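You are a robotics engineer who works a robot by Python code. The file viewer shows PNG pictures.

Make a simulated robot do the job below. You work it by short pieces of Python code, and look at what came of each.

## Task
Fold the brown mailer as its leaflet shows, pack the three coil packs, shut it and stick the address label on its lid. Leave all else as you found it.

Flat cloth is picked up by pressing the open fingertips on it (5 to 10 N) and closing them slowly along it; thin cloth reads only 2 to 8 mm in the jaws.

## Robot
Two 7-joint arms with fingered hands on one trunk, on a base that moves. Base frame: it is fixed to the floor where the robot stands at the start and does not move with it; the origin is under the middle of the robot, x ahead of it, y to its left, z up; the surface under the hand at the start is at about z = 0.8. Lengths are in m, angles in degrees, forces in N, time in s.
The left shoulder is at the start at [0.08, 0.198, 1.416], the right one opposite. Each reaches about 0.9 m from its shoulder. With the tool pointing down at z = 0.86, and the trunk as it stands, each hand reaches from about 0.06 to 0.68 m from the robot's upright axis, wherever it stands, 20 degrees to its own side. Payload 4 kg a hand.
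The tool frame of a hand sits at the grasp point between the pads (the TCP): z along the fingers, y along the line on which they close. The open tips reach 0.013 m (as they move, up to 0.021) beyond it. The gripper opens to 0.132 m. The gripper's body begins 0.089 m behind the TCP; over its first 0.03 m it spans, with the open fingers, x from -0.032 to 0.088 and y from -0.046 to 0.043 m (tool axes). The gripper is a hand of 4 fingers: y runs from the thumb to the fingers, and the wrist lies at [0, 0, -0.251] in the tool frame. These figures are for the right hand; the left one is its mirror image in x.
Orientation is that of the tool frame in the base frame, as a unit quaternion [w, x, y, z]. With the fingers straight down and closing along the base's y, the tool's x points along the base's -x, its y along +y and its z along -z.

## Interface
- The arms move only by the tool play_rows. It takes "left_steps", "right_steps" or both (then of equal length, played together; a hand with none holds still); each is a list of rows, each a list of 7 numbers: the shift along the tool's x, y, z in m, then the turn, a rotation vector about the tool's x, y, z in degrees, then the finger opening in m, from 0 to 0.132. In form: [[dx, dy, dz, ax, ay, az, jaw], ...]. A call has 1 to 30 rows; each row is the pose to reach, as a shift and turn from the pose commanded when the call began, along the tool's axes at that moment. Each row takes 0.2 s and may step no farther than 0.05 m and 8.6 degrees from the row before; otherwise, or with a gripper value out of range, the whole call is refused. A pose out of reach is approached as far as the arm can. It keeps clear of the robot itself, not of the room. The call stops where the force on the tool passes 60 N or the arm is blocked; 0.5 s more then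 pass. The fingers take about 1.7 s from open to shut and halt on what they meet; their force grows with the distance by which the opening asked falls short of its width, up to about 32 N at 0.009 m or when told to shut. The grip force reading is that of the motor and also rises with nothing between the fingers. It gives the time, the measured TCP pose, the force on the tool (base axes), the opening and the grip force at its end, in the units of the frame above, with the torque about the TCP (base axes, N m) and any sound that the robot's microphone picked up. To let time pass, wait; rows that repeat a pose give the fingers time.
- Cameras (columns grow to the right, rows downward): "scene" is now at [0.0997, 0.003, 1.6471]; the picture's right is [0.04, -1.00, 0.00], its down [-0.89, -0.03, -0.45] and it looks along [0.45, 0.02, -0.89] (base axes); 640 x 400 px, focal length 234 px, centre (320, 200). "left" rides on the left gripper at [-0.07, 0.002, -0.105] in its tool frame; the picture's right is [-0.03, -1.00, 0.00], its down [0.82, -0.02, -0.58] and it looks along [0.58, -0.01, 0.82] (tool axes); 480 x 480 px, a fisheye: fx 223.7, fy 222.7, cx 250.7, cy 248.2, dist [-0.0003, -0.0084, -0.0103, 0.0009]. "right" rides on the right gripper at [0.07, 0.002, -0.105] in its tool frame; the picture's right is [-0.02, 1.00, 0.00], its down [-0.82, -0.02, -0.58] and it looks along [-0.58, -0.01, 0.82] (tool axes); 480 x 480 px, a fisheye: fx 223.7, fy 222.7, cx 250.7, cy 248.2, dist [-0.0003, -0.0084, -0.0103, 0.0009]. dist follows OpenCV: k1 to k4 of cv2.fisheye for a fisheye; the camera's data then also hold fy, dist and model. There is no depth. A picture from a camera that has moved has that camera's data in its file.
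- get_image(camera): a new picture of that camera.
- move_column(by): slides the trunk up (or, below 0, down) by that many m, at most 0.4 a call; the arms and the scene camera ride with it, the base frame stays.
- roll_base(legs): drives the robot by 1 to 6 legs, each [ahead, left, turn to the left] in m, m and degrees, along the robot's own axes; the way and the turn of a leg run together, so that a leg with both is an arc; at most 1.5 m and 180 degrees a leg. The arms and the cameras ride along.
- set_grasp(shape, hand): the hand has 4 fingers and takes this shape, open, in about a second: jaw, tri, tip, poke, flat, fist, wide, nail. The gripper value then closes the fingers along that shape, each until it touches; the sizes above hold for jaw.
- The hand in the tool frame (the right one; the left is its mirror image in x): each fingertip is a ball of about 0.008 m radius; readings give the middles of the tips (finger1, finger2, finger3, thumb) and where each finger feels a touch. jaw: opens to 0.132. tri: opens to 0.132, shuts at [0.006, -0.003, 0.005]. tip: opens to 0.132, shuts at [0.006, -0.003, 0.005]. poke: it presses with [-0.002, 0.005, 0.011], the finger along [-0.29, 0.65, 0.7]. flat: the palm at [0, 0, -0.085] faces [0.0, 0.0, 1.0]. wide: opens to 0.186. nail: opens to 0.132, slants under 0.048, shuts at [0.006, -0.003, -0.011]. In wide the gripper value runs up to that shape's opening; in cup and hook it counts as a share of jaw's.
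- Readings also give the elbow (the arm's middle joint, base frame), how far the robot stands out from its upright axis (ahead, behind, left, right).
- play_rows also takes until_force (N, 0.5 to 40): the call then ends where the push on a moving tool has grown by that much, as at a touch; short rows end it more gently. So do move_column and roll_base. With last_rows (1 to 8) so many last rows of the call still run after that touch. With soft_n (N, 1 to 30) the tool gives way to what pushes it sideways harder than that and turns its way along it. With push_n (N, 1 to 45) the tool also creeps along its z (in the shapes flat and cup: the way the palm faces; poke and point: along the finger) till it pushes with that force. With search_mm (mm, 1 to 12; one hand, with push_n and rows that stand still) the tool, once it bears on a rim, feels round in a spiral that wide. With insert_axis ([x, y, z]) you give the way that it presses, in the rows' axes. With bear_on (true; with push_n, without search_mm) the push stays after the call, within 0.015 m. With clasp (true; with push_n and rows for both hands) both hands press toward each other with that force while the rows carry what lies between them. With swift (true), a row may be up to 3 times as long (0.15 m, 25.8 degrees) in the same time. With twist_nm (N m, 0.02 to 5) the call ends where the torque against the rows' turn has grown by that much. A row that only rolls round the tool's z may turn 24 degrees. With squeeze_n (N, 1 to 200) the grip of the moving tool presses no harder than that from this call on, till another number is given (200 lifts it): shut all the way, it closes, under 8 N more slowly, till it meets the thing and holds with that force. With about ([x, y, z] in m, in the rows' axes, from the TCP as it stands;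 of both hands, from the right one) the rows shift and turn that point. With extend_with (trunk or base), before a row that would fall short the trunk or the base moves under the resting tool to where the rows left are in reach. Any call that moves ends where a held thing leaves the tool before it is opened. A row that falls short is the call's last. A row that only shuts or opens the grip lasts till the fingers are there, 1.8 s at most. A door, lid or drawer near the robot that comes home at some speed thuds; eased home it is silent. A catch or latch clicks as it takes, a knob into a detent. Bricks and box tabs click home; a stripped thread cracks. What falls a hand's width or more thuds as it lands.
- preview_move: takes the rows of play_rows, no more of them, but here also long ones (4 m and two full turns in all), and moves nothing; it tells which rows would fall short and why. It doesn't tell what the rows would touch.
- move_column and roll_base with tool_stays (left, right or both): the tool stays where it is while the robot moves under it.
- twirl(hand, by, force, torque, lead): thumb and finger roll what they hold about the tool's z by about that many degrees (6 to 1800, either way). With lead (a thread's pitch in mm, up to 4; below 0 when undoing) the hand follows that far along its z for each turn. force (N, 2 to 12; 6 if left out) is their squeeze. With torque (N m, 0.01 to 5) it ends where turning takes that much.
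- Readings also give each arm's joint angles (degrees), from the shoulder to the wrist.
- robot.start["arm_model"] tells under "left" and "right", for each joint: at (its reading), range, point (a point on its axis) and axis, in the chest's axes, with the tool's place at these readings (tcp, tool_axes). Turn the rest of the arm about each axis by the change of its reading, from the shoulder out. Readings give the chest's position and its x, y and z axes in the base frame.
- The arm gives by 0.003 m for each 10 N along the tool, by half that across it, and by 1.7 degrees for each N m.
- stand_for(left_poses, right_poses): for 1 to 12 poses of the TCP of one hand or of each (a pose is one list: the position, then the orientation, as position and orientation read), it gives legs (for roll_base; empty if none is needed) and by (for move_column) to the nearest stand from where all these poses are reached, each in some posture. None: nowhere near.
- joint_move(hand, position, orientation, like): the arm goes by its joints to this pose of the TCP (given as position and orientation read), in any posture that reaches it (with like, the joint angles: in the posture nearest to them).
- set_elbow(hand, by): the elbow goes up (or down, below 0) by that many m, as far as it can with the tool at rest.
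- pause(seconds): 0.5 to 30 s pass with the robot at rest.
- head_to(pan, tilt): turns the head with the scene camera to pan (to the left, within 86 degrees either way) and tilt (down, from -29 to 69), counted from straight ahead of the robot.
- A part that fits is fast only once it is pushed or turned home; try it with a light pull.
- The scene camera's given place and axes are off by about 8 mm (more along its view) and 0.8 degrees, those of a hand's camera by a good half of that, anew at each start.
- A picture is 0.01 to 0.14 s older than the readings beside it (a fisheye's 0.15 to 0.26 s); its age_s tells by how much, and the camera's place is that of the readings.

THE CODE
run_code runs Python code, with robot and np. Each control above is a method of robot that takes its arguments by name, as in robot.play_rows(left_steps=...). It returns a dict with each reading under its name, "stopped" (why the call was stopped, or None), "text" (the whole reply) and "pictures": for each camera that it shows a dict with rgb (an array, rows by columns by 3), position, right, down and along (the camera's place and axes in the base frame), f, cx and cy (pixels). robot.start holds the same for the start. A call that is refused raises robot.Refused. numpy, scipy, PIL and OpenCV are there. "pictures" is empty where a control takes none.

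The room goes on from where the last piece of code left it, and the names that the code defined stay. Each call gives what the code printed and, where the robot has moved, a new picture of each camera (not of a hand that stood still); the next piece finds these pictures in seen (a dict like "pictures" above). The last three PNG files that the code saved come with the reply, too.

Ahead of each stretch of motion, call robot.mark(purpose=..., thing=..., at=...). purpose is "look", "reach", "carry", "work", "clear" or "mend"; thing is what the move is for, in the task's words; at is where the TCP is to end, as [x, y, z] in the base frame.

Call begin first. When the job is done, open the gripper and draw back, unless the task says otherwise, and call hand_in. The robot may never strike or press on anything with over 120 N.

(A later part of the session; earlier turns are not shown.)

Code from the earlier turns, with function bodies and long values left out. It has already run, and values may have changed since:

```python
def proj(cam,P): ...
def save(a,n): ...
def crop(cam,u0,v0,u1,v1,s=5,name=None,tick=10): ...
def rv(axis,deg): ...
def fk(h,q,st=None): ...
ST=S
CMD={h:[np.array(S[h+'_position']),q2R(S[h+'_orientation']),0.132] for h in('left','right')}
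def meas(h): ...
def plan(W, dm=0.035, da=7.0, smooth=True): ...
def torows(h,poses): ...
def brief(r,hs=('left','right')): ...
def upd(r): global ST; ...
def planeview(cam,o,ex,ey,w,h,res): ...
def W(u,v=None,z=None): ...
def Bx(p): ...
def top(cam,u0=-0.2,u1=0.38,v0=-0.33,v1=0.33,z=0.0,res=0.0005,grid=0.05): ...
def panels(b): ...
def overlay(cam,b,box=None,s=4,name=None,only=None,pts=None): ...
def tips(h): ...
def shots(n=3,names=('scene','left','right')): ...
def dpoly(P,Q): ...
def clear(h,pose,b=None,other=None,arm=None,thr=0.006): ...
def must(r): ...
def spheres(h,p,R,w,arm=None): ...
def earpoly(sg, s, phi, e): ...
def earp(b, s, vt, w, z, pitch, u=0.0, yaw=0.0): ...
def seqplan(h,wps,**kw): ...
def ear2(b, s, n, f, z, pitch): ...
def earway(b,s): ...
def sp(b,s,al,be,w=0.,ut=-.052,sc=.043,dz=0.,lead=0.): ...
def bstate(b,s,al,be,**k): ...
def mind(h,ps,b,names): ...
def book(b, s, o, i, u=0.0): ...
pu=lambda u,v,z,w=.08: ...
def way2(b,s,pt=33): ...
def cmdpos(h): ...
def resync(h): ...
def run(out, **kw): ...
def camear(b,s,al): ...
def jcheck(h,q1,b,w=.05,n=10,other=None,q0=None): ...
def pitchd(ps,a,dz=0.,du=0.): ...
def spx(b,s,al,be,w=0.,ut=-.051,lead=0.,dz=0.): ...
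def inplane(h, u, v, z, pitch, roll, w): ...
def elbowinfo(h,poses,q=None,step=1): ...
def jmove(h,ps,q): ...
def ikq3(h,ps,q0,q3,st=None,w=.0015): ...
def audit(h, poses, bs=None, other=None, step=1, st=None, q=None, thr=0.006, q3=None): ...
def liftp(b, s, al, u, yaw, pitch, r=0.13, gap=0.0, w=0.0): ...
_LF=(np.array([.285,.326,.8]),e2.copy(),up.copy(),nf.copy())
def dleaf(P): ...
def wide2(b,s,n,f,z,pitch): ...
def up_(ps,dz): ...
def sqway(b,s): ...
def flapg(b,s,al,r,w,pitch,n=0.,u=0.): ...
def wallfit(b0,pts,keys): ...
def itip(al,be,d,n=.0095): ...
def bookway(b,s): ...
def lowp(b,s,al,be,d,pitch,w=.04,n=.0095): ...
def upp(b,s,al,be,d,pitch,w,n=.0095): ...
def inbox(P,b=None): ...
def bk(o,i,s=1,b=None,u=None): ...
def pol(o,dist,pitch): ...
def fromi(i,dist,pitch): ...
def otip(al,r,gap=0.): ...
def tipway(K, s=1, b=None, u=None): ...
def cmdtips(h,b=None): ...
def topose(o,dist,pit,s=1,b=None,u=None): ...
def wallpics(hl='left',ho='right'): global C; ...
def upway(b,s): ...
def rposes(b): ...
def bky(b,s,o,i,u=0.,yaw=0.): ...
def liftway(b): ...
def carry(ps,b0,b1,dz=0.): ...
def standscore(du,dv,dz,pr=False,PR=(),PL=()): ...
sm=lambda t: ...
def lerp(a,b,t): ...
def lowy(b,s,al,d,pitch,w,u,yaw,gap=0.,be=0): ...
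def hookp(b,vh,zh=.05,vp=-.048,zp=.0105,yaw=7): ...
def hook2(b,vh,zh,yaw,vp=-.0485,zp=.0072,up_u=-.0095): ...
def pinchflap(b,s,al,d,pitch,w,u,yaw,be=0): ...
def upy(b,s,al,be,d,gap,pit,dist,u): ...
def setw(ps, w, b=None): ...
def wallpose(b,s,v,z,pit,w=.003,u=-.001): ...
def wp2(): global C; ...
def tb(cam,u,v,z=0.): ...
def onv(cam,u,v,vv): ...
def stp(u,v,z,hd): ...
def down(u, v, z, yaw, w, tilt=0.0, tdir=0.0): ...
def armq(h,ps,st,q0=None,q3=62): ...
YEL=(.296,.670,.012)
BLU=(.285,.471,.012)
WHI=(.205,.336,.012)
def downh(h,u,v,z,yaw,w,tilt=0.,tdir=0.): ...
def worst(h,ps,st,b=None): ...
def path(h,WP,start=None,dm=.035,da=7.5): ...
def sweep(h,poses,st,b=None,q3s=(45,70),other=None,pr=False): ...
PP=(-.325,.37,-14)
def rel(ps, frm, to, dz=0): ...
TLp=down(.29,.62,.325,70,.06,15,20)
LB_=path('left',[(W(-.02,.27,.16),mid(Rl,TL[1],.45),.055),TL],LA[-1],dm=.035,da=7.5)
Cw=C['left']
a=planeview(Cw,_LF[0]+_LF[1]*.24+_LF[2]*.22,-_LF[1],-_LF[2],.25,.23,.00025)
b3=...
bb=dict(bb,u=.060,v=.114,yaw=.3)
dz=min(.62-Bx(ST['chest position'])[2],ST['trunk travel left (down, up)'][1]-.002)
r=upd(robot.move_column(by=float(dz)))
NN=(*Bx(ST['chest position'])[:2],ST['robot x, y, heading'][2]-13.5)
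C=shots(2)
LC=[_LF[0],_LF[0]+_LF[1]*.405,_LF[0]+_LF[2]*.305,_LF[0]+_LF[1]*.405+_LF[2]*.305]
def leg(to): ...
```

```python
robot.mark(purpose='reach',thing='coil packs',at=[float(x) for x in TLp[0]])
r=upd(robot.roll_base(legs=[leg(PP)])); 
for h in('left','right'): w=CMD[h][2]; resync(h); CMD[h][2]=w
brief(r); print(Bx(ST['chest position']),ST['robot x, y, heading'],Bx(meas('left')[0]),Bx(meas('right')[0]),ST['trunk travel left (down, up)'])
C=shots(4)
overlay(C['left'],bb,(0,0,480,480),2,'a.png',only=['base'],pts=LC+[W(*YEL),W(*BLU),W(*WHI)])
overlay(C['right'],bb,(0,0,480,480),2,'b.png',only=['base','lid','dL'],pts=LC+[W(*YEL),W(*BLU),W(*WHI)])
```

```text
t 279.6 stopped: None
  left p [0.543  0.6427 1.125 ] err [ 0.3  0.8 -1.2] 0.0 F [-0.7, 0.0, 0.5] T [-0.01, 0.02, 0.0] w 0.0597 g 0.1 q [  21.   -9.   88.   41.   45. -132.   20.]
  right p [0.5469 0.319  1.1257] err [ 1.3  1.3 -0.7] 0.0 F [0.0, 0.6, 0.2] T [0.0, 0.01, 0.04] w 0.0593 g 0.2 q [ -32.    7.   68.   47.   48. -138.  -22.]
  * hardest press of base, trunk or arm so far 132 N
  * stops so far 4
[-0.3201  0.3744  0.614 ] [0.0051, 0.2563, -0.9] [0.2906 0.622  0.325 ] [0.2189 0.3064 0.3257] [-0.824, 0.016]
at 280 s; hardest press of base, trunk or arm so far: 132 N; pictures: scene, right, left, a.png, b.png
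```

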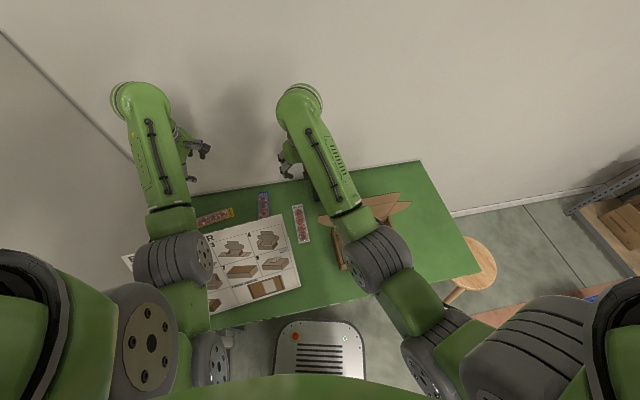

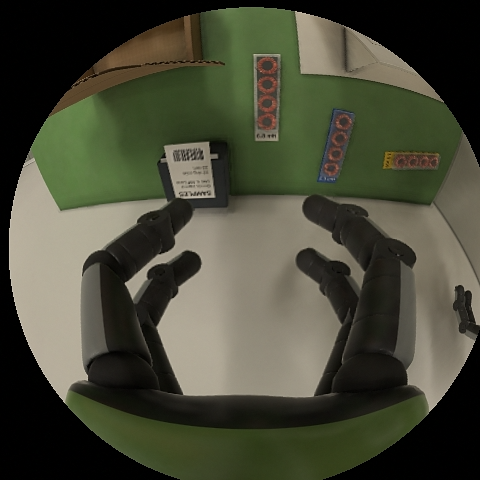

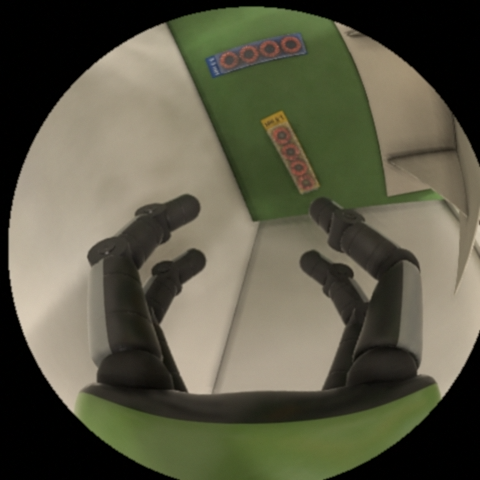

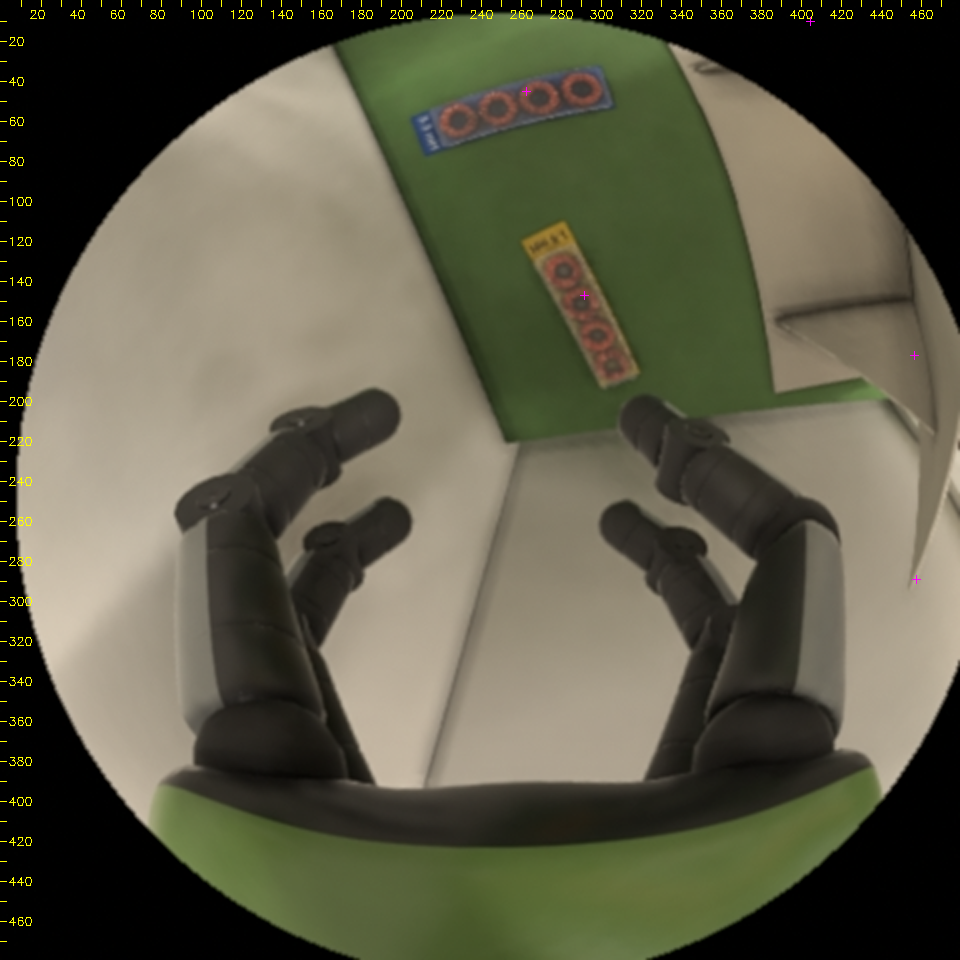

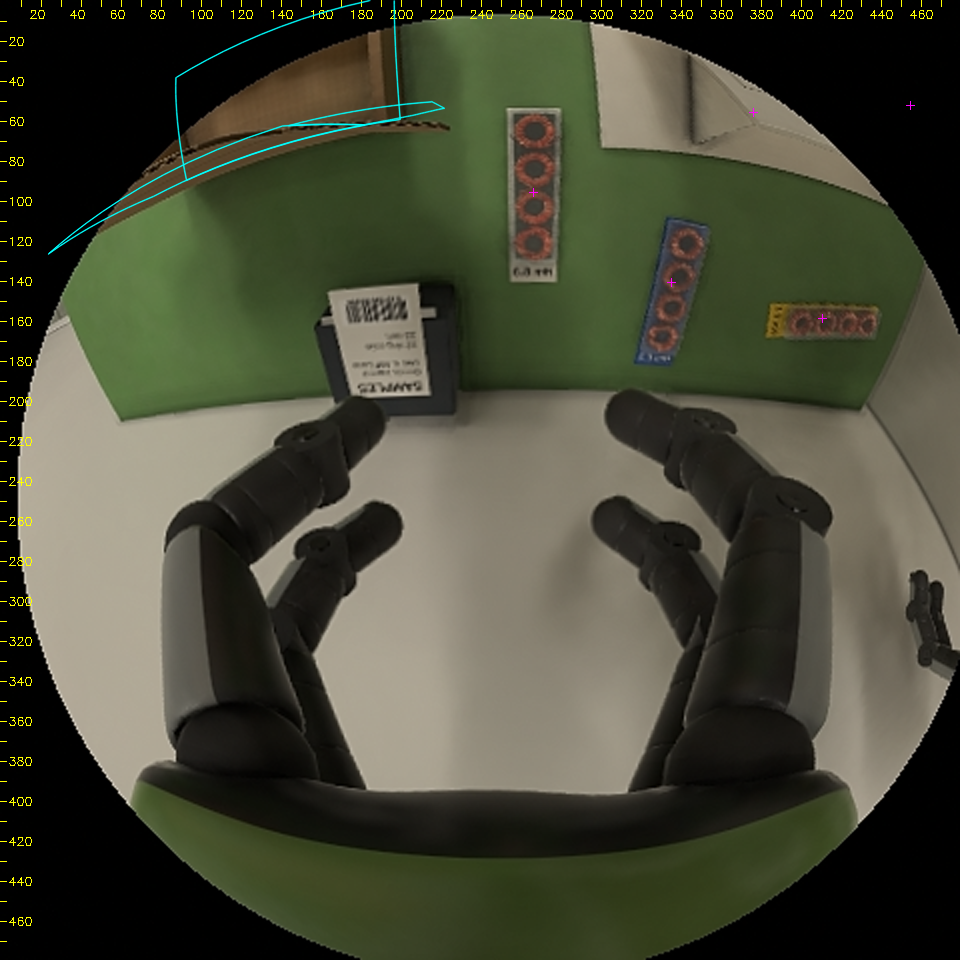

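```python
a=top(C['right'],.08,.42,.1,.82,.002,.0007); save(a,'a.png')
a=top(C['left'],.15,.42,.4,.82,.002,.0005); save(a,'b.png')
Cp={k:C[k] for k in C}
crop(C['right'],145,130,245,215,10,'c.png')
```

```text
at 280 s; hardest press of base, trunk or arm so far: 132 N; pictures: a.png, b.png, c.png
```

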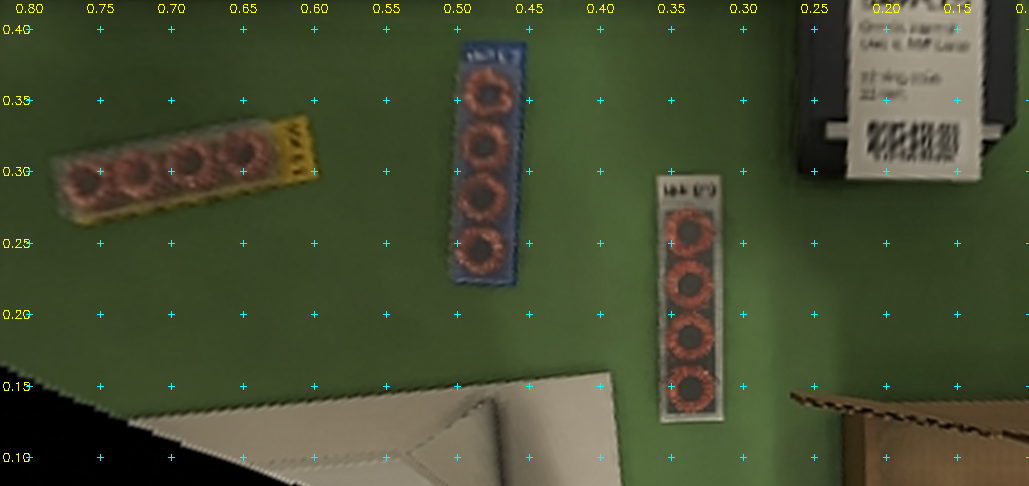

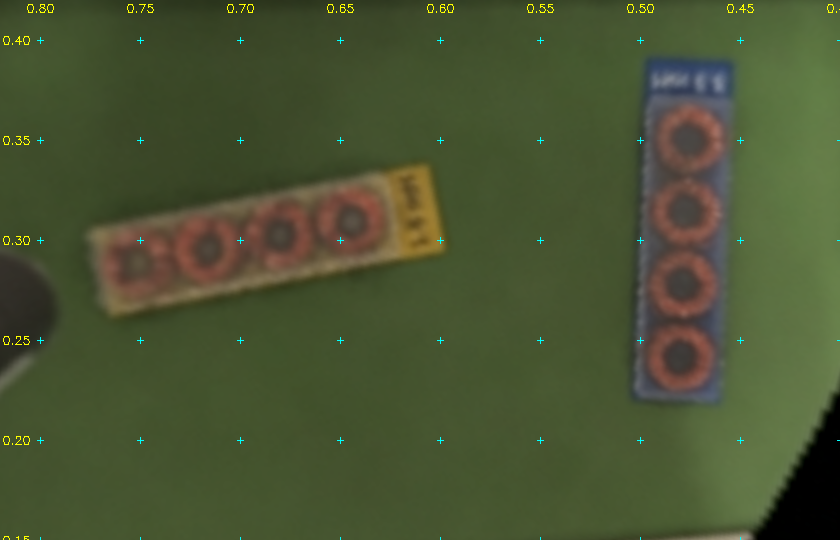

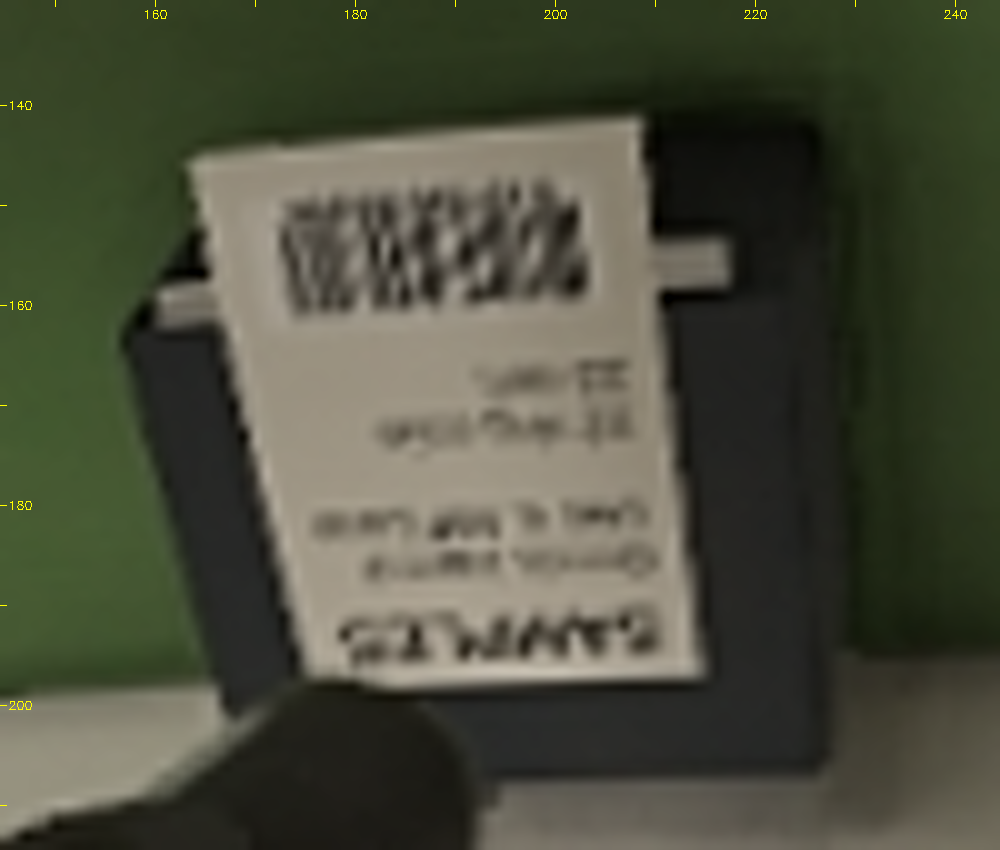

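```python
b3=wallfit(bb,[('right','dL',4,223.5,63),('right','base',2,199,61)],['u','v','lid'])
PK={'w':(.2105,.337,.6),'b':(.3045,.4785,-2.3),'y':(.300,.686,101.2)}
def pkpose(h,k,z,w,t=0.,tilt=0.,tdir=0.):
    u,v,y=PK[k]; a=np.radians(y); return downh(h,u+t*np.cos(a),v+t*np.sin(a),z,y,w,tilt,tdir)
WR=[downh('right',.215,.325,.19,0,.064,5,0),pkpose('right','w',.07,.064,-.002)]
WL=[down(.295,.655,.19,95,.064,4,30),pkpose('left','y',.07,.064,-.008)]
out=plan({'left':WL,'right':WR},dm=.035,da=7); print(len(out['left']))
GL=pkpose('left','y',.0135,.064,-.008); GR=pkpose('right','w',.0135,.064,-.002)
sweep('left',out['left']+[GL],ST,bb,(20,30,60)); sweep('right',out['right']+[GR],ST,bb,(20,30,60))
print(robot.preview_move(left_steps=torows('left',[out['left'][-1],GL]),right_steps=torows('right',[out['right'][-1],GR]))['text'])
```

```text
[-2.   0.1  3.5 -0.3] {'u': 0.0642, 'v': 0.1191, 'lid': -1.7542}
8
q3 20: q1 22..29 q2>=11 q6>=-163 q7 22..54 e0.0 leaf 37@8 {'table/tip': (0, 8)}
q3 30: q1 22..29 q2>=11 q6>=-163 q7 19..50 e0.0 leaf 50@7 {'table/tip': (0, 8)}
q3 60: q1 22..29 q2>=1 q6>=-147 q7 17..35 e0.0 leaf 69@8 {'table/tip': (0, 8)}
q3 20: q1 -33..-32 q2>=24 q6>=-162 q7 -50..-1 e0.0 leaf 38@8 {'table/tip': (0, 8)}
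q3 30: q1 -33..-32 q2>=20 q6>=-156 q7 -50..-7 e0.0 leaf 38@8 {'table/tip': (0, 8)}
q3 60: q1 -33..-32 q2>=9 q6>=-137 q7 -50..-21 e0.0 leaf 38@8 {'table/tip': (0, 8)}
every row is in reach
left fingertips at the last pose, as now bent (base frame): [[0.582, 0.7, 0.809], [0.566, 0.733, 0.809], [0.499, 0.701, 0.809], [0.513, 0.668, 0.809]]
right fingertips at the last pose, as now bent (base frame): [[0.504, 0.379, 0.809], [0.539, 0.387, 0.809], [0.557, 0.314, 0.809], [0.522, 0.305, 0.808]]
at 280 s; hardest press of base, trunk or arm so far: 132 N; pictures: scene
```

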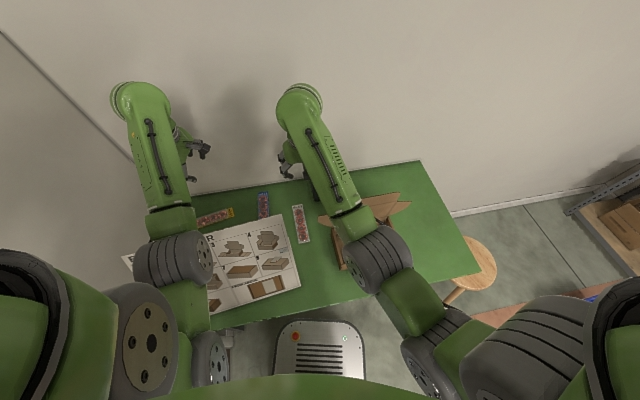

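```python
bb=dict(bb,u=.063,v=.118,lid=0)
robot.mark(purpose='reach',thing='coil packs (yellow with the left hand, white with the right)',at=[float(x) for x in GL[0]])
r=run(out); must(r)
def now(h,b=None,thr=.02):
    arm=fk(h,ST[h+'_joint angles'])[2]; ps=(*meas(h),ST[h+'_gripper_width']); P_,r_,nm=spheres(h,*ps,arm); print(h,'leaf %.3f'%(dleaf(P_)-r_).min(),clear(h,ps,b,None,arm,thr),'chest',Bx(ST['chest position']).round(3))
now('left',bb); now('right',bb)
C=shots(3)
def pkcorners(k,z=.002):
    u,v,y=PK[k]; a=np.radians(y); e=np.array([np.cos(a),np.sin(a)]); f=np.array([-e[1],e[0]]); return [W(*(np.array([u,v])+i*.086*e+j*.022*f),z) for i in(-1,1) for j in(-1,1)]
overlay(C['left'],bb,(120,40,380,340),3,'a.png',only=['base'],pts=pkcorners('y'))
overlay(C['right'],bb,(120,40,380,340),3,'b.png',only=['base'],pts=pkcorners('w'))
```

```text
t 281.7 stopped: None
  left p [0.5399 0.7003 0.8684] err [-0.6  0.5 -1.6] 0.2 F [0.0, -1.5, 0.4] T [0.0, 0.0, 0.02] w 0.0632 g 0.1 q [ 29.  18.  44.  19.  30. -97.  26.]
  right p [0.5329 0.3476 0.8682] err [ 3.2  1.3 -1.8] 0.2 F [0.0, 0.1, 0.6] T [0.03, -0.02, 0.02] w 0.0627 g 0.0 q [ -33.   27.   27.   30.   31. -100.  -41.]
  * left joints allow a turn about the tool's z of [200.0, -150.0]
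  * right joints allow a turn about the tool's z of [210.0, -130.0]
  * hardest press of base, trunk or arm so far 132 N
  * stops so far 4
left leaf 0.067 [] chest [-0.319  0.373  0.61 ]
right leaf 0.058 [] chest [-0.319  0.373  0.61 ]
at 282 s; hardest press of base, trunk or arm so far: 132 N; pictures: scene, right, left, a.png, b.png
```

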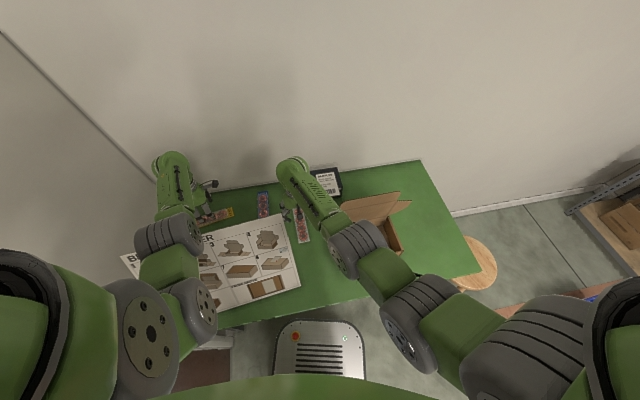

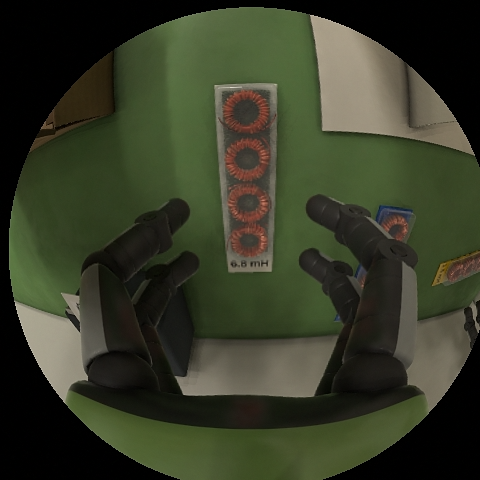

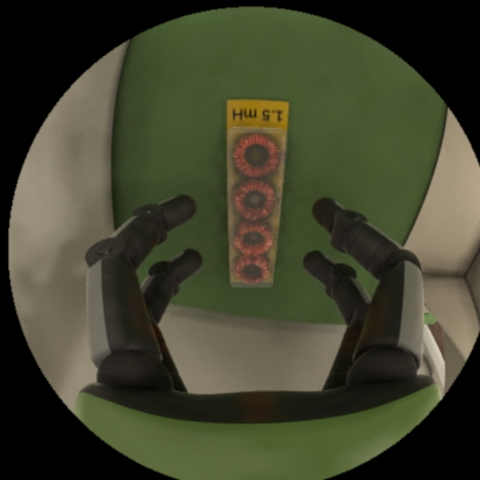

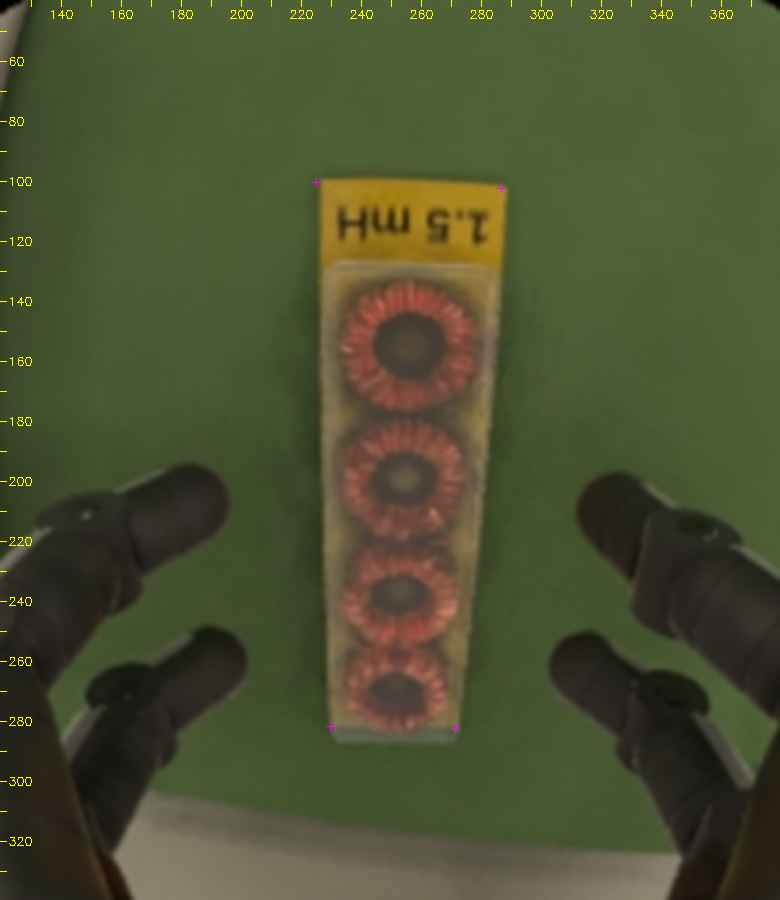

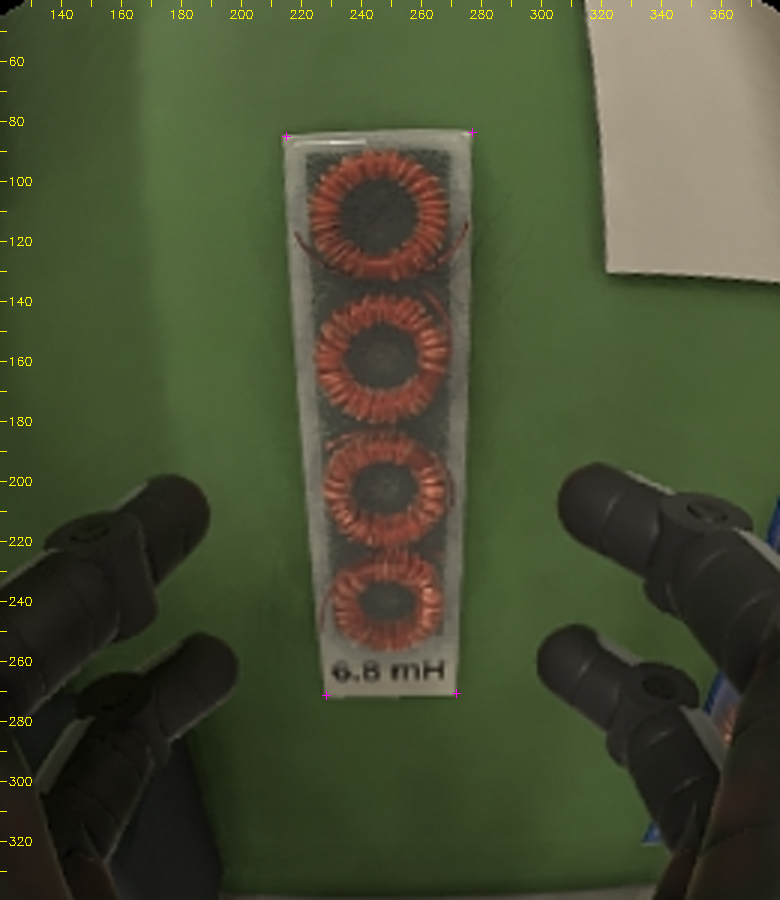

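```python
PK['y']=(.299,.686,101.2)
out={'left':[pkpose('left','y',z,.064,-.006) for z in(.046,.026,.017)],'right':[pkpose('right','w',z,.064,-.002) for z in(.046,.026,.017)]}
out['left']+=[pkpose('left','y',.0145,.064,-.006)]; out['right']+=[pkpose('right','w',.0145,.064,-.002)]
r=run(out); must(r); print(Bx(tips('left')).round(4),Bx(tips('right')).round(4)); now('left'); now('right')
```

```text
t 283.8 stopped: None
  left p [0.5391 0.7018 0.8141] err [ 0.4  0.4 -0.4] 0.2 F [-0.5, 0.5, 2.2] T [0.03, -0.02, 0.03] w 0.0632 g 0.1 q [ 30.  28.  28.  17.  25. -85.  21.]
  right p [0.5316 0.3466 0.815 ] err [1.9 0.3 0.5] 0.3 F [1.0, -0.6, 0.1] T [-0.01, -0.01, 0.02] w 0.0627 g 0.0 q [-33.  37.  12.  24.  25. -86. -47.]
  * left_touch [[-0.0179, 0.0399, 0.0141], None, [0.0193, -0.0415, 0.0141], None]
  * left joints allow a turn about the tool's z of [190.0, -150.0]
  * right joints allow a turn about the tool's z of [220.0, -120.0]
  * hardest press of base, trunk or arm so far 132 N
  * stops so far 4
[[0.3423 0.6704 0.0093]
 [0.3349 0.7063 0.0088]
 [0.2578 0.6906 0.0097]
 [0.2658 0.6553 0.0095]] [[0.1916 0.3757 0.0105]
 [0.228  0.3767 0.0103]
 [0.2285 0.2987 0.0104]
 [0.1927 0.2983 0.0109]]
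left leaf 0.047 ['table/tip 0'] chest [-0.319  0.372  0.61 ]
right leaf 0.039 ['table/tip 1'] chest [-0.319  0.372  0.61 ]
at 284 s; hardest press of base, trunk or arm so far: 132 N; pictures: scene, right, left
```

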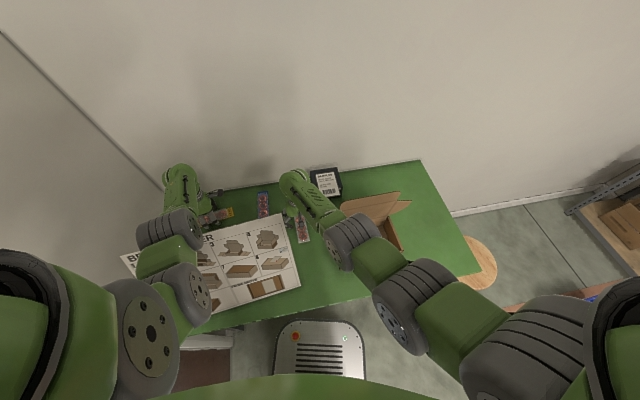

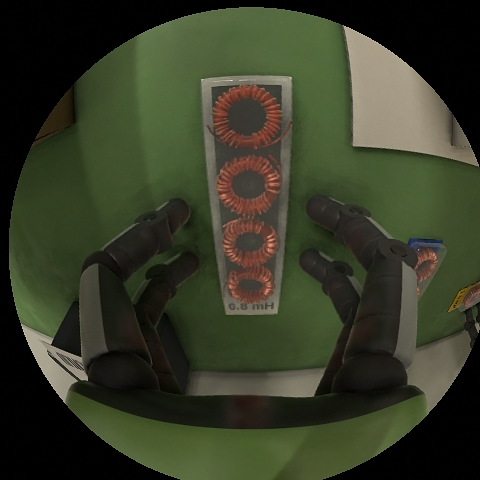

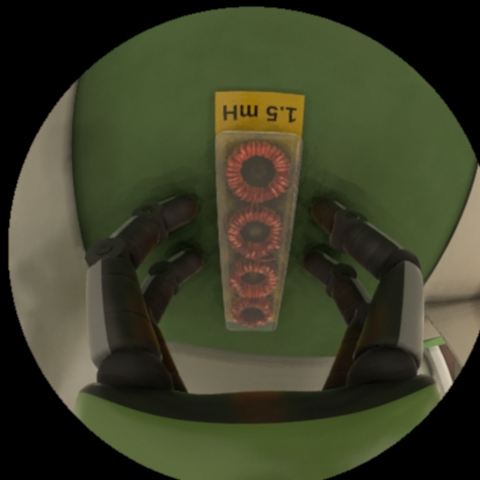

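```python
out={'left':[pkpose('left','y',.0148,w,-.006) for w in(.05,.03,.03)],'right':[pkpose('right','w',.0137,w,-.002) for w in(.05,.03,.03)]}
r=run(out,squeeze_n=9); must(r); print(Bx(tips('left')).round(4),Bx(tips('right')).round(4))
out={'left':[pkpose('left','y',z,.03,-.006) for z in(.02,.032,.052)],'right':[pkpose('right','w',z,.03,-.002) for z in(.02,.032,.052)]}
robot.mark(purpose='carry',thing='coil packs',at=[float(x) for x in W(bb['u'],bb['v'],.03)])
r=run(out); print(Bx(tips('left')).round(4),Bx(tips('right')).round(4))
```

```text
t 286.4 stopped: None
  left p [0.5393 0.7018 0.8142] err [ 0.6  0.4 -0.6] 0.2 F [-0.3, -1.2, 1.9] T [-0.03, 0.01, -0.02] w 0.0356 g 9.0 q [ 30.  27.  28.  17.  25. -85.  21.]
  right p [0.5319 0.3468 0.8144] err [2.2 0.5 0.7] 0.3 F [-0.8, 0.8, 1.6] T [0.07, 0.0, 0.02] w 0.0364 g 9.0 q [-33.  37.  12.  24.  25. -86. -47.]
  * left_mean force [0.15, -0.54, 2.24]
  * left_touch [[-0.0179, 0.0231, 0.006], [0.0184, 0.0219, 0.0047], [0.019, -0.0203, 0.006], [-0.0177, -0.0191, 0.0049]]
  * right_mean force [-0.05, 0.87, 1.15]
  * right_touch [[0.0193, 0.0221, 0.0061], [-0.0174, 0.0219, 0.0057], [-0.0175, -0.0206, 0.0046], [0.0175, -0.0203, 0.0051]]
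  * left joints allow a turn about the tool's z of [190.0, -150.0]
  * right joints allow a turn about the tool's z of [220.0, -120.0]
  * hardest press of base, trunk or arm so far 132 N
  * stops so far 4
[[0.3314 0.6684 0.0086]
 [0.3243 0.7034 0.0092]
 [0.2731 0.6932 0.0099]
 [0.2794 0.6577 0.0093]] [[0.1922 0.3637 0.0094]
 [0.2283 0.3634 0.0097]
 [0.229  0.31   0.0092]
 [0.1935 0.3106 0.0092]]
t 288.1 stopped: None
  left p [0.5383 0.7034 0.8514] err [-0.4  2.  -0.6] 0.2 F [0.0, 0.3, -1.2] T [0.0, 0.0, 0.0] w 0.0356 g 8.8 q [ 30.  21.  37.  22.  29. -95.  24.]
  right p [0.5284 0.3463 0.8529] err [-1.3 -0.   0.9] 0.3 F [0.2, 0.5, -1.1] T [0.0, -0.03, 0.06] w 0.0364 g 9.1 q [-33.  28.  24.  28.  29. -96. -42.]
  * left_touch [[-0.0179, 0.0228, 0.0045], [0.0181, 0.0222, 0.0051], [0.0196, -0.0203, 0.0045], [-0.0188, -0.0189, 0.0052]]
  * right_touch [[0.0185, 0.0213, 0.0056], [-0.0184, 0.0206, 0.0046], [-0.018, -0.0206, 0.0045], [0.0176, -0.0206, 0.0056]]
  * left joints allow a turn about the tool's z of [200.0, -150.0]
  * right joints allow a turn about the tool's z of [220.0, -130.0]
  * hardest press of base, trunk or arm so far 132 N
  * stops so far 4
[[0.3308 0.6702 0.0458]
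 [0.3237 0.7052 0.0464]
 [0.2725 0.695  0.0471]
 [0.2788 0.6595 0.0465]] [[0.1887 0.364  0.0479]
 [0.2249 0.3627 0.0475]
 [0.2255 0.3104 0.0477]
 [0.19   0.311  0.0477]]
at 288 s; hardest press of base, trunk or arm so far: 132 N; pictures: scene, right, left
```

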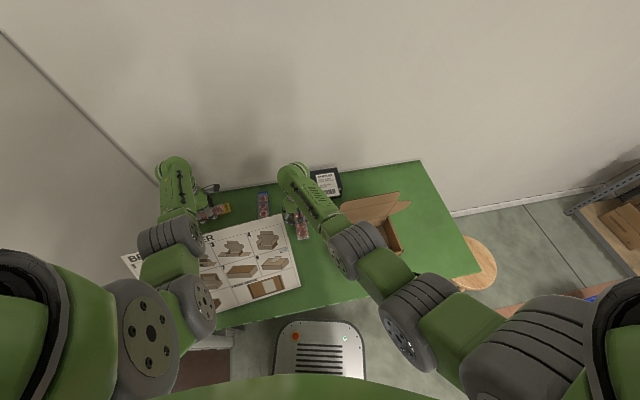

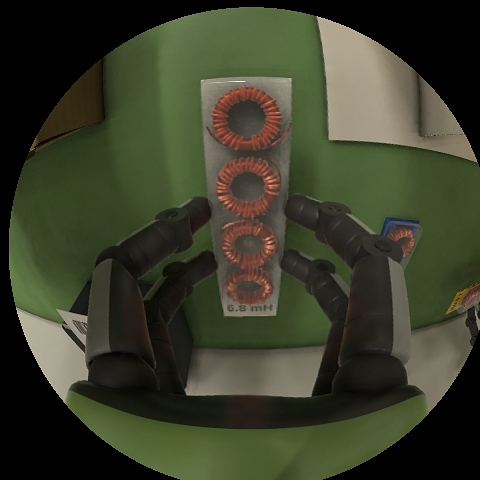

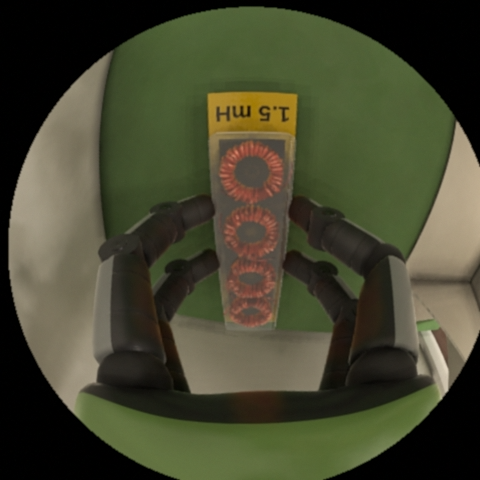

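```python
def packclear(poses,b,off=0.):
    # smallest distances of the held pack from the box, the leaflet and the wall
    g=np.array([[x,y,z] for x in np.linspace(-.088,.088,9) for y in(-.022,.022) for z in(.014,.002)])+[off,0,0]; best={}
    for i,(p,R,w) in enumerate(poses):
        P=g@R.T+p; d={'leaf':dleaf(P).min(),'wall':.42-Bx(P)[:,0].max()}
        for n,Q in panels(b).items():
            if n in('lid','tuck','dL','front','back','sL','sR','iL','iR'): d[n]=dpoly(P,Q).min()
        for k,v in d.items():
            if v<.03: best[k]=min(best.get(k,(99,0)),(int(v*1000),i))
    return best
ub,vb=bb['u'],bb['v']; w_=.03
V1=[downh('right',.215,.32,.16,0,w_),downh('right',.18,.303,.232,-5,w_),downh('right',.075,.29,.235,-30,w_),downh('right',.052,.21,.20,-85,w_),downh('right',ub-.008,vb,.135,-90,w_,2,0)]
V2=[downh('right',.225,.30,.19,-15,w_),downh('right',.20,.24,.305,-50,w_,5,0),downh('right',.10,.16,.315,-85,w_,5,0),downh('right',.05,.125,.25,-90,w_,3,0),downh('right',ub-.008,vb,.135,-90,w_,2,0)]
for n,Vv in(('past',V1),('over',V2)):
    P=path('right',Vv); print(n,len(P),packclear(P,bb)); sweep('right',P,ST,bb,(45,65,85))
```

```text
past 20 {'dL': (16, 3), 'lid': (5, 12), 'tuck': (3, 9)}
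q3 45: q1 -33..-6 q2>=-22 q6>=-163 q7 -44..76 e0.0 leaf 29@6 {}
q3 65: q1 -33..-6 q2>=-31 q6>=-163 q7 -45..67 e0.0 leaf 29@6 {}
q3 85: q1 -33..-6 q2>=-40 q6>=-146 q7 -45..53 e0.0 leaf 29@6 {}
over 20 {'dL': (21, 3), 'tuck': (26, 11)}
q3 45: q1 -32..-6 q2>=-34 q6>=-163 q7 -41..68 e0.0 leaf 56@2 {}
q3 65: q1 -32..-6 q2>=-34 q6>=-163 q7 -42..68 e0.0 leaf 56@2 {}
q3 85: q1 -32..-6 q2>=-41 q6>=-163 q7 -42..68 e0.0 leaf 56@2 {}
at 288 s; hardest press of base, trunk or arm so far: 132 N; pictures: none, as the robot has not moved
```

```python
V1=[downh('right',.212,.325,.15,0,w_),downh('right',.195,.305,.228,-3,w_,3,0),downh('right',.125,.30,.232,-15,w_,4,0),downh('right',.062,.288,.215,-50,w_,4,0),downh('right',.055,.255,.15,-85,w_,2,0),downh('right',ub-.006,vb+.02,.115,-90,w_,1,0)]
P=path('right',V1); print(len(P),packclear(P,bb)); sweep('right',P,ST,bb,(65,),pr=True); sweep('right',P,ST,bb,(45,80))
```

```text
21 {'dL': (4, 12), 'lid': (8, 12), 'tuck': (10, 10), 'leaf': (22, 14), 'sL': (26, 20), 'iL': (26, 20)}
0 [0.212 0.334 0.086] [-33  27  47   2  27 -90 -45] 0.0 0.059
1 [0.213 0.33  0.119] [-33  23  55   2  29 -96 -43] 0.0 0.053
2 [0.212 0.325 0.151] [ -32   20   62    2   32 -102  -41] 0.0 0.05
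3 [0.208 0.317 0.19 ] [ -32   14   65   16   38 -115  -33] 0.0 0.059
4 [0.199 0.308 0.223] [ -31    9   65   30   44 -127  -26] 0.0 0.061
5 [0.181 0.302 0.23 ] [ -31    4   65   40   49 -134  -18] 0.0 0.05
6 [0.141 0.301 0.232] [ -33   -5   65   55   55 -143   -4] 0.0 0.027
7 [0.116 0.299 0.232] [ -33  -11   65   63   59 -148    7] 0.0 0.025
8 [0.098 0.297 0.23 ] [ -34  -15   65   67   61 -151   18] 0.0 0.029
9 [0.082 0.296 0.227] [ -35  -18   65   71   63 -153   26] 0.0 0.034
10 [0.07  0.294 0.222] [ -35  -21   65   74   62 -153   34] 0.0 0.039
11 [0.063 0.29  0.217] [ -35  -23   65   75   61 -151   40] 0.0 0.043
12 [0.061 0.285 0.211] [ -34  -24   65   76   60 -149   45] 0.0 0.049
13 [0.06  0.28  0.199] [ -33  -25   65   74   57 -146   48] 0.0 0.056
14 [0.059 0.274 0.184] [ -33  -26   65   73   53 -141   51] 0.0 0.065
15 [0.058 0.268 0.168] [ -32  -27   65   71   50 -136   54] 0.0 0.071
16 [0.056 0.259 0.154] [ -30  -28   65   70   48 -132   57] 0.0 0.064
17 [0.054 0.244 0.143] [ -28  -29   65   69   46 -130   56] 0.0 0.069
18 [0.054 0.217 0.133] [ -23  -31   65   69   45 -127   51] 0.0 0.089
19 [0.055 0.18  0.123] [ -17  -31   65   68   44 -125   45] 0.0 0.12
20 [0.057 0.138 0.115] [ -10  -30   65   65   43 -123   38] 0.0 0.159
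q3 65: q1 -35..-10 q2>=-31 q6>=-152 q7 -45..56 e0.0 leaf 25@7 {}
q3 45: q1 -35..-10 q2>=-20 q6>=-163 q7 -44..65 e0.0 leaf 25@7 {}
q3 80: q1 -35..-10 q2>=-37 q6>=-140 q7 -45..51 e0.0 leaf 25@7 {}
at 288 s; hardest press of base, trunk or arm so far: 132 N; pictures: none, as the robot has not moved
```

```python
V1=[downh('right',.212,.325,.15,0,w_),downh('right',.195,.305,.230,-4,w_,3,0),downh('right',.128,.299,.238,-25,w_,3,0),downh('right',.066,.292,.234,-66,w_,1,0),downh('right',.056,.272,.175,-90,w_,-2,0),downh('right',.058,.20,.125,-90,w_,-3,0),downh('right',ub-.003,vb,.108,-90,w_,-1,0)]
P=path('right',V1); print(len(P),packclear(P,bb)); sweep('right',P,ST,bb,(45,65,80))
```

```text
22 {'dL': (17, 3), 'lid': (17, 10), 'tuck': (4, 10), 'leaf': (13, 15), 'sL': (23, 20), 'iL': (23, 20), 'sR': (25, 21), 'iR': (25, 21)}
q3 45: q1 -34..-7 q2>=-19 q6>=-163 q7 -43..90 e0.0 leaf 29@8 {}
q3 65: q1 -34..-7 q2>=-27 q6>=-163 q7 -45..77 e0.0 leaf 29@8 {}
q3 80: q1 -34..-7 q2>=-33 q6>=-149 q7 -45..67 e0.0 leaf 29@8 {}
at 288 s; hardest press of base, trunk or arm so far: 132 N; pictures: none, as the robot has not moved
```

```python
PNL=[Q for n,Q in panels(bb).items() if n in('lid','tuck','dL')]
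def mincl(h,poses,off=0.):
    g=np.array([[x,y,z] for x in np.linspace(-.088,.088,7) for y in(-.022,.022) for z in(.014,)])+[off,0,0]; m=9
    for p,R,w in poses:
        P_,r_,nm=spheres(h,p,R,.04); A=np.r_[g@R.T+p,P_]; rr=np.r_[np.zeros(len(g)),r_]
        m=min(m,(dleaf(A)-rr).min(),*[(dpoly(A,Q)-rr).min() for Q in PNL])
    return m
def mk(x): return [downh('right',.212,.325,.15,0,w_),downh('right',.195,x[0],.230,x[1],w_,3,0),downh('right',.128,x[2],.240,x[3],w_,3,0),downh('right',x[4],x[5],.236,x[6],w_,1,0),downh('right',x[7],x[8],.175,-90,w_,-2,0)]
x=np.array([.308,-3,.303,-14,.062,.296,-58,.054,.26]); sc=np.array([.004,4,.003,6,.004,.004,7,.003,.006]); rng=np.random.default_rng(0)
def cost(x): return mincl('right',path('right',mk(x),dm=.02,da=5)[4:])-2*max(0,.052-min(x[4],x[7]))
best=cost(x)
for it in range(120):
    y=x+sc*rng.normal(size=9)*(.8 if it<60 else .4); c=cost(y)
    if c>best: x,best=y,c
print(best,x.round(3))
V1=mk(x)+[downh('right',.058,.19,.125,-90,w_,-3,0),downh('right',ub-.003,vb,.108,-90,w_,-1,0)]
P=path('right',V1); print(len(P),packclear(P,bb)); sweep('right',P,ST,bb,(45,65,80))
```

```text
0.020776903808452842 [  0.308  -2.736   0.303 -12.493   0.052   0.299 -46.848   0.052   0.265]
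23 {'dL': (18, 3), 'lid': (20, 13), 'tuck': (22, 13), 'leaf': (18, 16), 'sL': (24, 21), 'iL': (24, 21), 'sR': (25, 22), 'iR': (25, 22)}
q3 45: q1 -36..-7 q2>=-23 q6>=-163 q7 -44..90 e0.0 leaf 24@7 {'leaflet/mid': (24, 7)}
q3 65: q1 -36..-7 q2>=-27 q6>=-163 q7 -45..74 e0.0 leaf 24@7 {'leaflet/mid': (24, 7)}
q3 80: q1 -36..-7 q2>=-33 q6>=-152 q7 -45..66 e0.0 leaf 24@7 {'leaflet/mid': (24, 7)}
at 288 s; hardest press of base, trunk or arm so far: 132 N; pictures: none, as the robot has not moved
```

```python
PLw=path('left',[down(.295,.66,.11,100,w_),down(.265,.54,.20,95,w_,3,0)]); n=len(P)
LW=[down(.295,.66,.11,100,w_),down(.265,.54,.20,95,w_,3,0)]
idx=np.linspace(0,1,n+1)[1:]; Pl=[tuple(CMD['left'])]+PLw
def at(Ps,t):
    x=t*(len(Ps)-1); i=min(int(x),len(Ps)-2); return lerp(Ps[i],Ps[i+1],x-i)
PL_=[at(Pl,sm(t)) for t in idx]
print(packclear(PL_,bb,0)); sweep('left',PL_,ST,bb,(25,60))
audit('right',P,bb,other=PL_,step=50,thr=.004)
robot.mark(purpose='carry',thing='white coil pack',at=[float(x) for x in P[-1][0]])
r=run({'left':PL_,'right':P}); must(r); now('left',bb); now('right',bb)
C=shots(3)
overlay(C['right'],bb,(60,20,440,400),3,'a.png',only=['base','front','back','sL','sR'])
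```

```text
{}
q3 25: q1 13..29 q2>=11 q6>=-156 q7 27..73 e0.0 leaf 39@0 {}
q3 60: q1 13..29 q2>=-3 q6>=-136 q7 20..56 e0.0 leaf 82@0 {}
0 r [0.212 0.334 0.086]  [-33  27  47   2  27 -90 -45] []
7 r [0.114 0.303 0.24 ]  [ -34  -11   70   57   60 -149    7] ['leaflet/mid 24']
22 r [0.06  0.118 0.108]  [  -7  -30   70   56   41 -120   34] []
lowest q2 -30
t 293.9 stopped: None
  left p [0.5379 0.5572 0.9999] err [ 0.7  0.3 -0.1] 0.5 F [0.3, -0.1, -0.6] T [-0.04, 0.02, -0.01] w 0.0356 g 8.7 q [  14.  -10.   81.   31.   42. -122.   48.]
  right p [0.4383 0.0973 0.9067] err [ 1.9 -1.4 -1.3] 0.3 F [0.4, 1.0, -0.4] T [-0.02, -0.03, -0.01] w 0.0366 g 9.3 q [  -7.  -30.   72.   54.   40. -119.   33.]
  * left_touch [[-0.0186, 0.0228, 0.0052], [0.0176, 0.0217, 0.0051], [0.0192, -0.02, 0.0045], [-0.0182, -0.0185, 0.0047]]
  * right_touch [[0.018, 0.0225, 0.0045], [-0.0184, 0.0218, 0.0049], [-0.0174, -0.0215, 0.0049], [0.0181, -0.0203, 0.0044]]
  * left joints allow a turn about the tool's z of [250.0, -130.0]
  * right joints allow a turn about the tool's z of [140.0, -220.0]
  * hardest press of base, trunk or arm so far 132 N
  * stops so far 4
left leaf 0.102 [] chest [-0.321  0.371  0.612]
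right leaf 0.178 ['lid/mid 6'] chest [-0.321  0.371  0.612]
at 294 s; hardest press of base, trunk or arm so far: 132 N; pictures: scene, right, left, a.png
```

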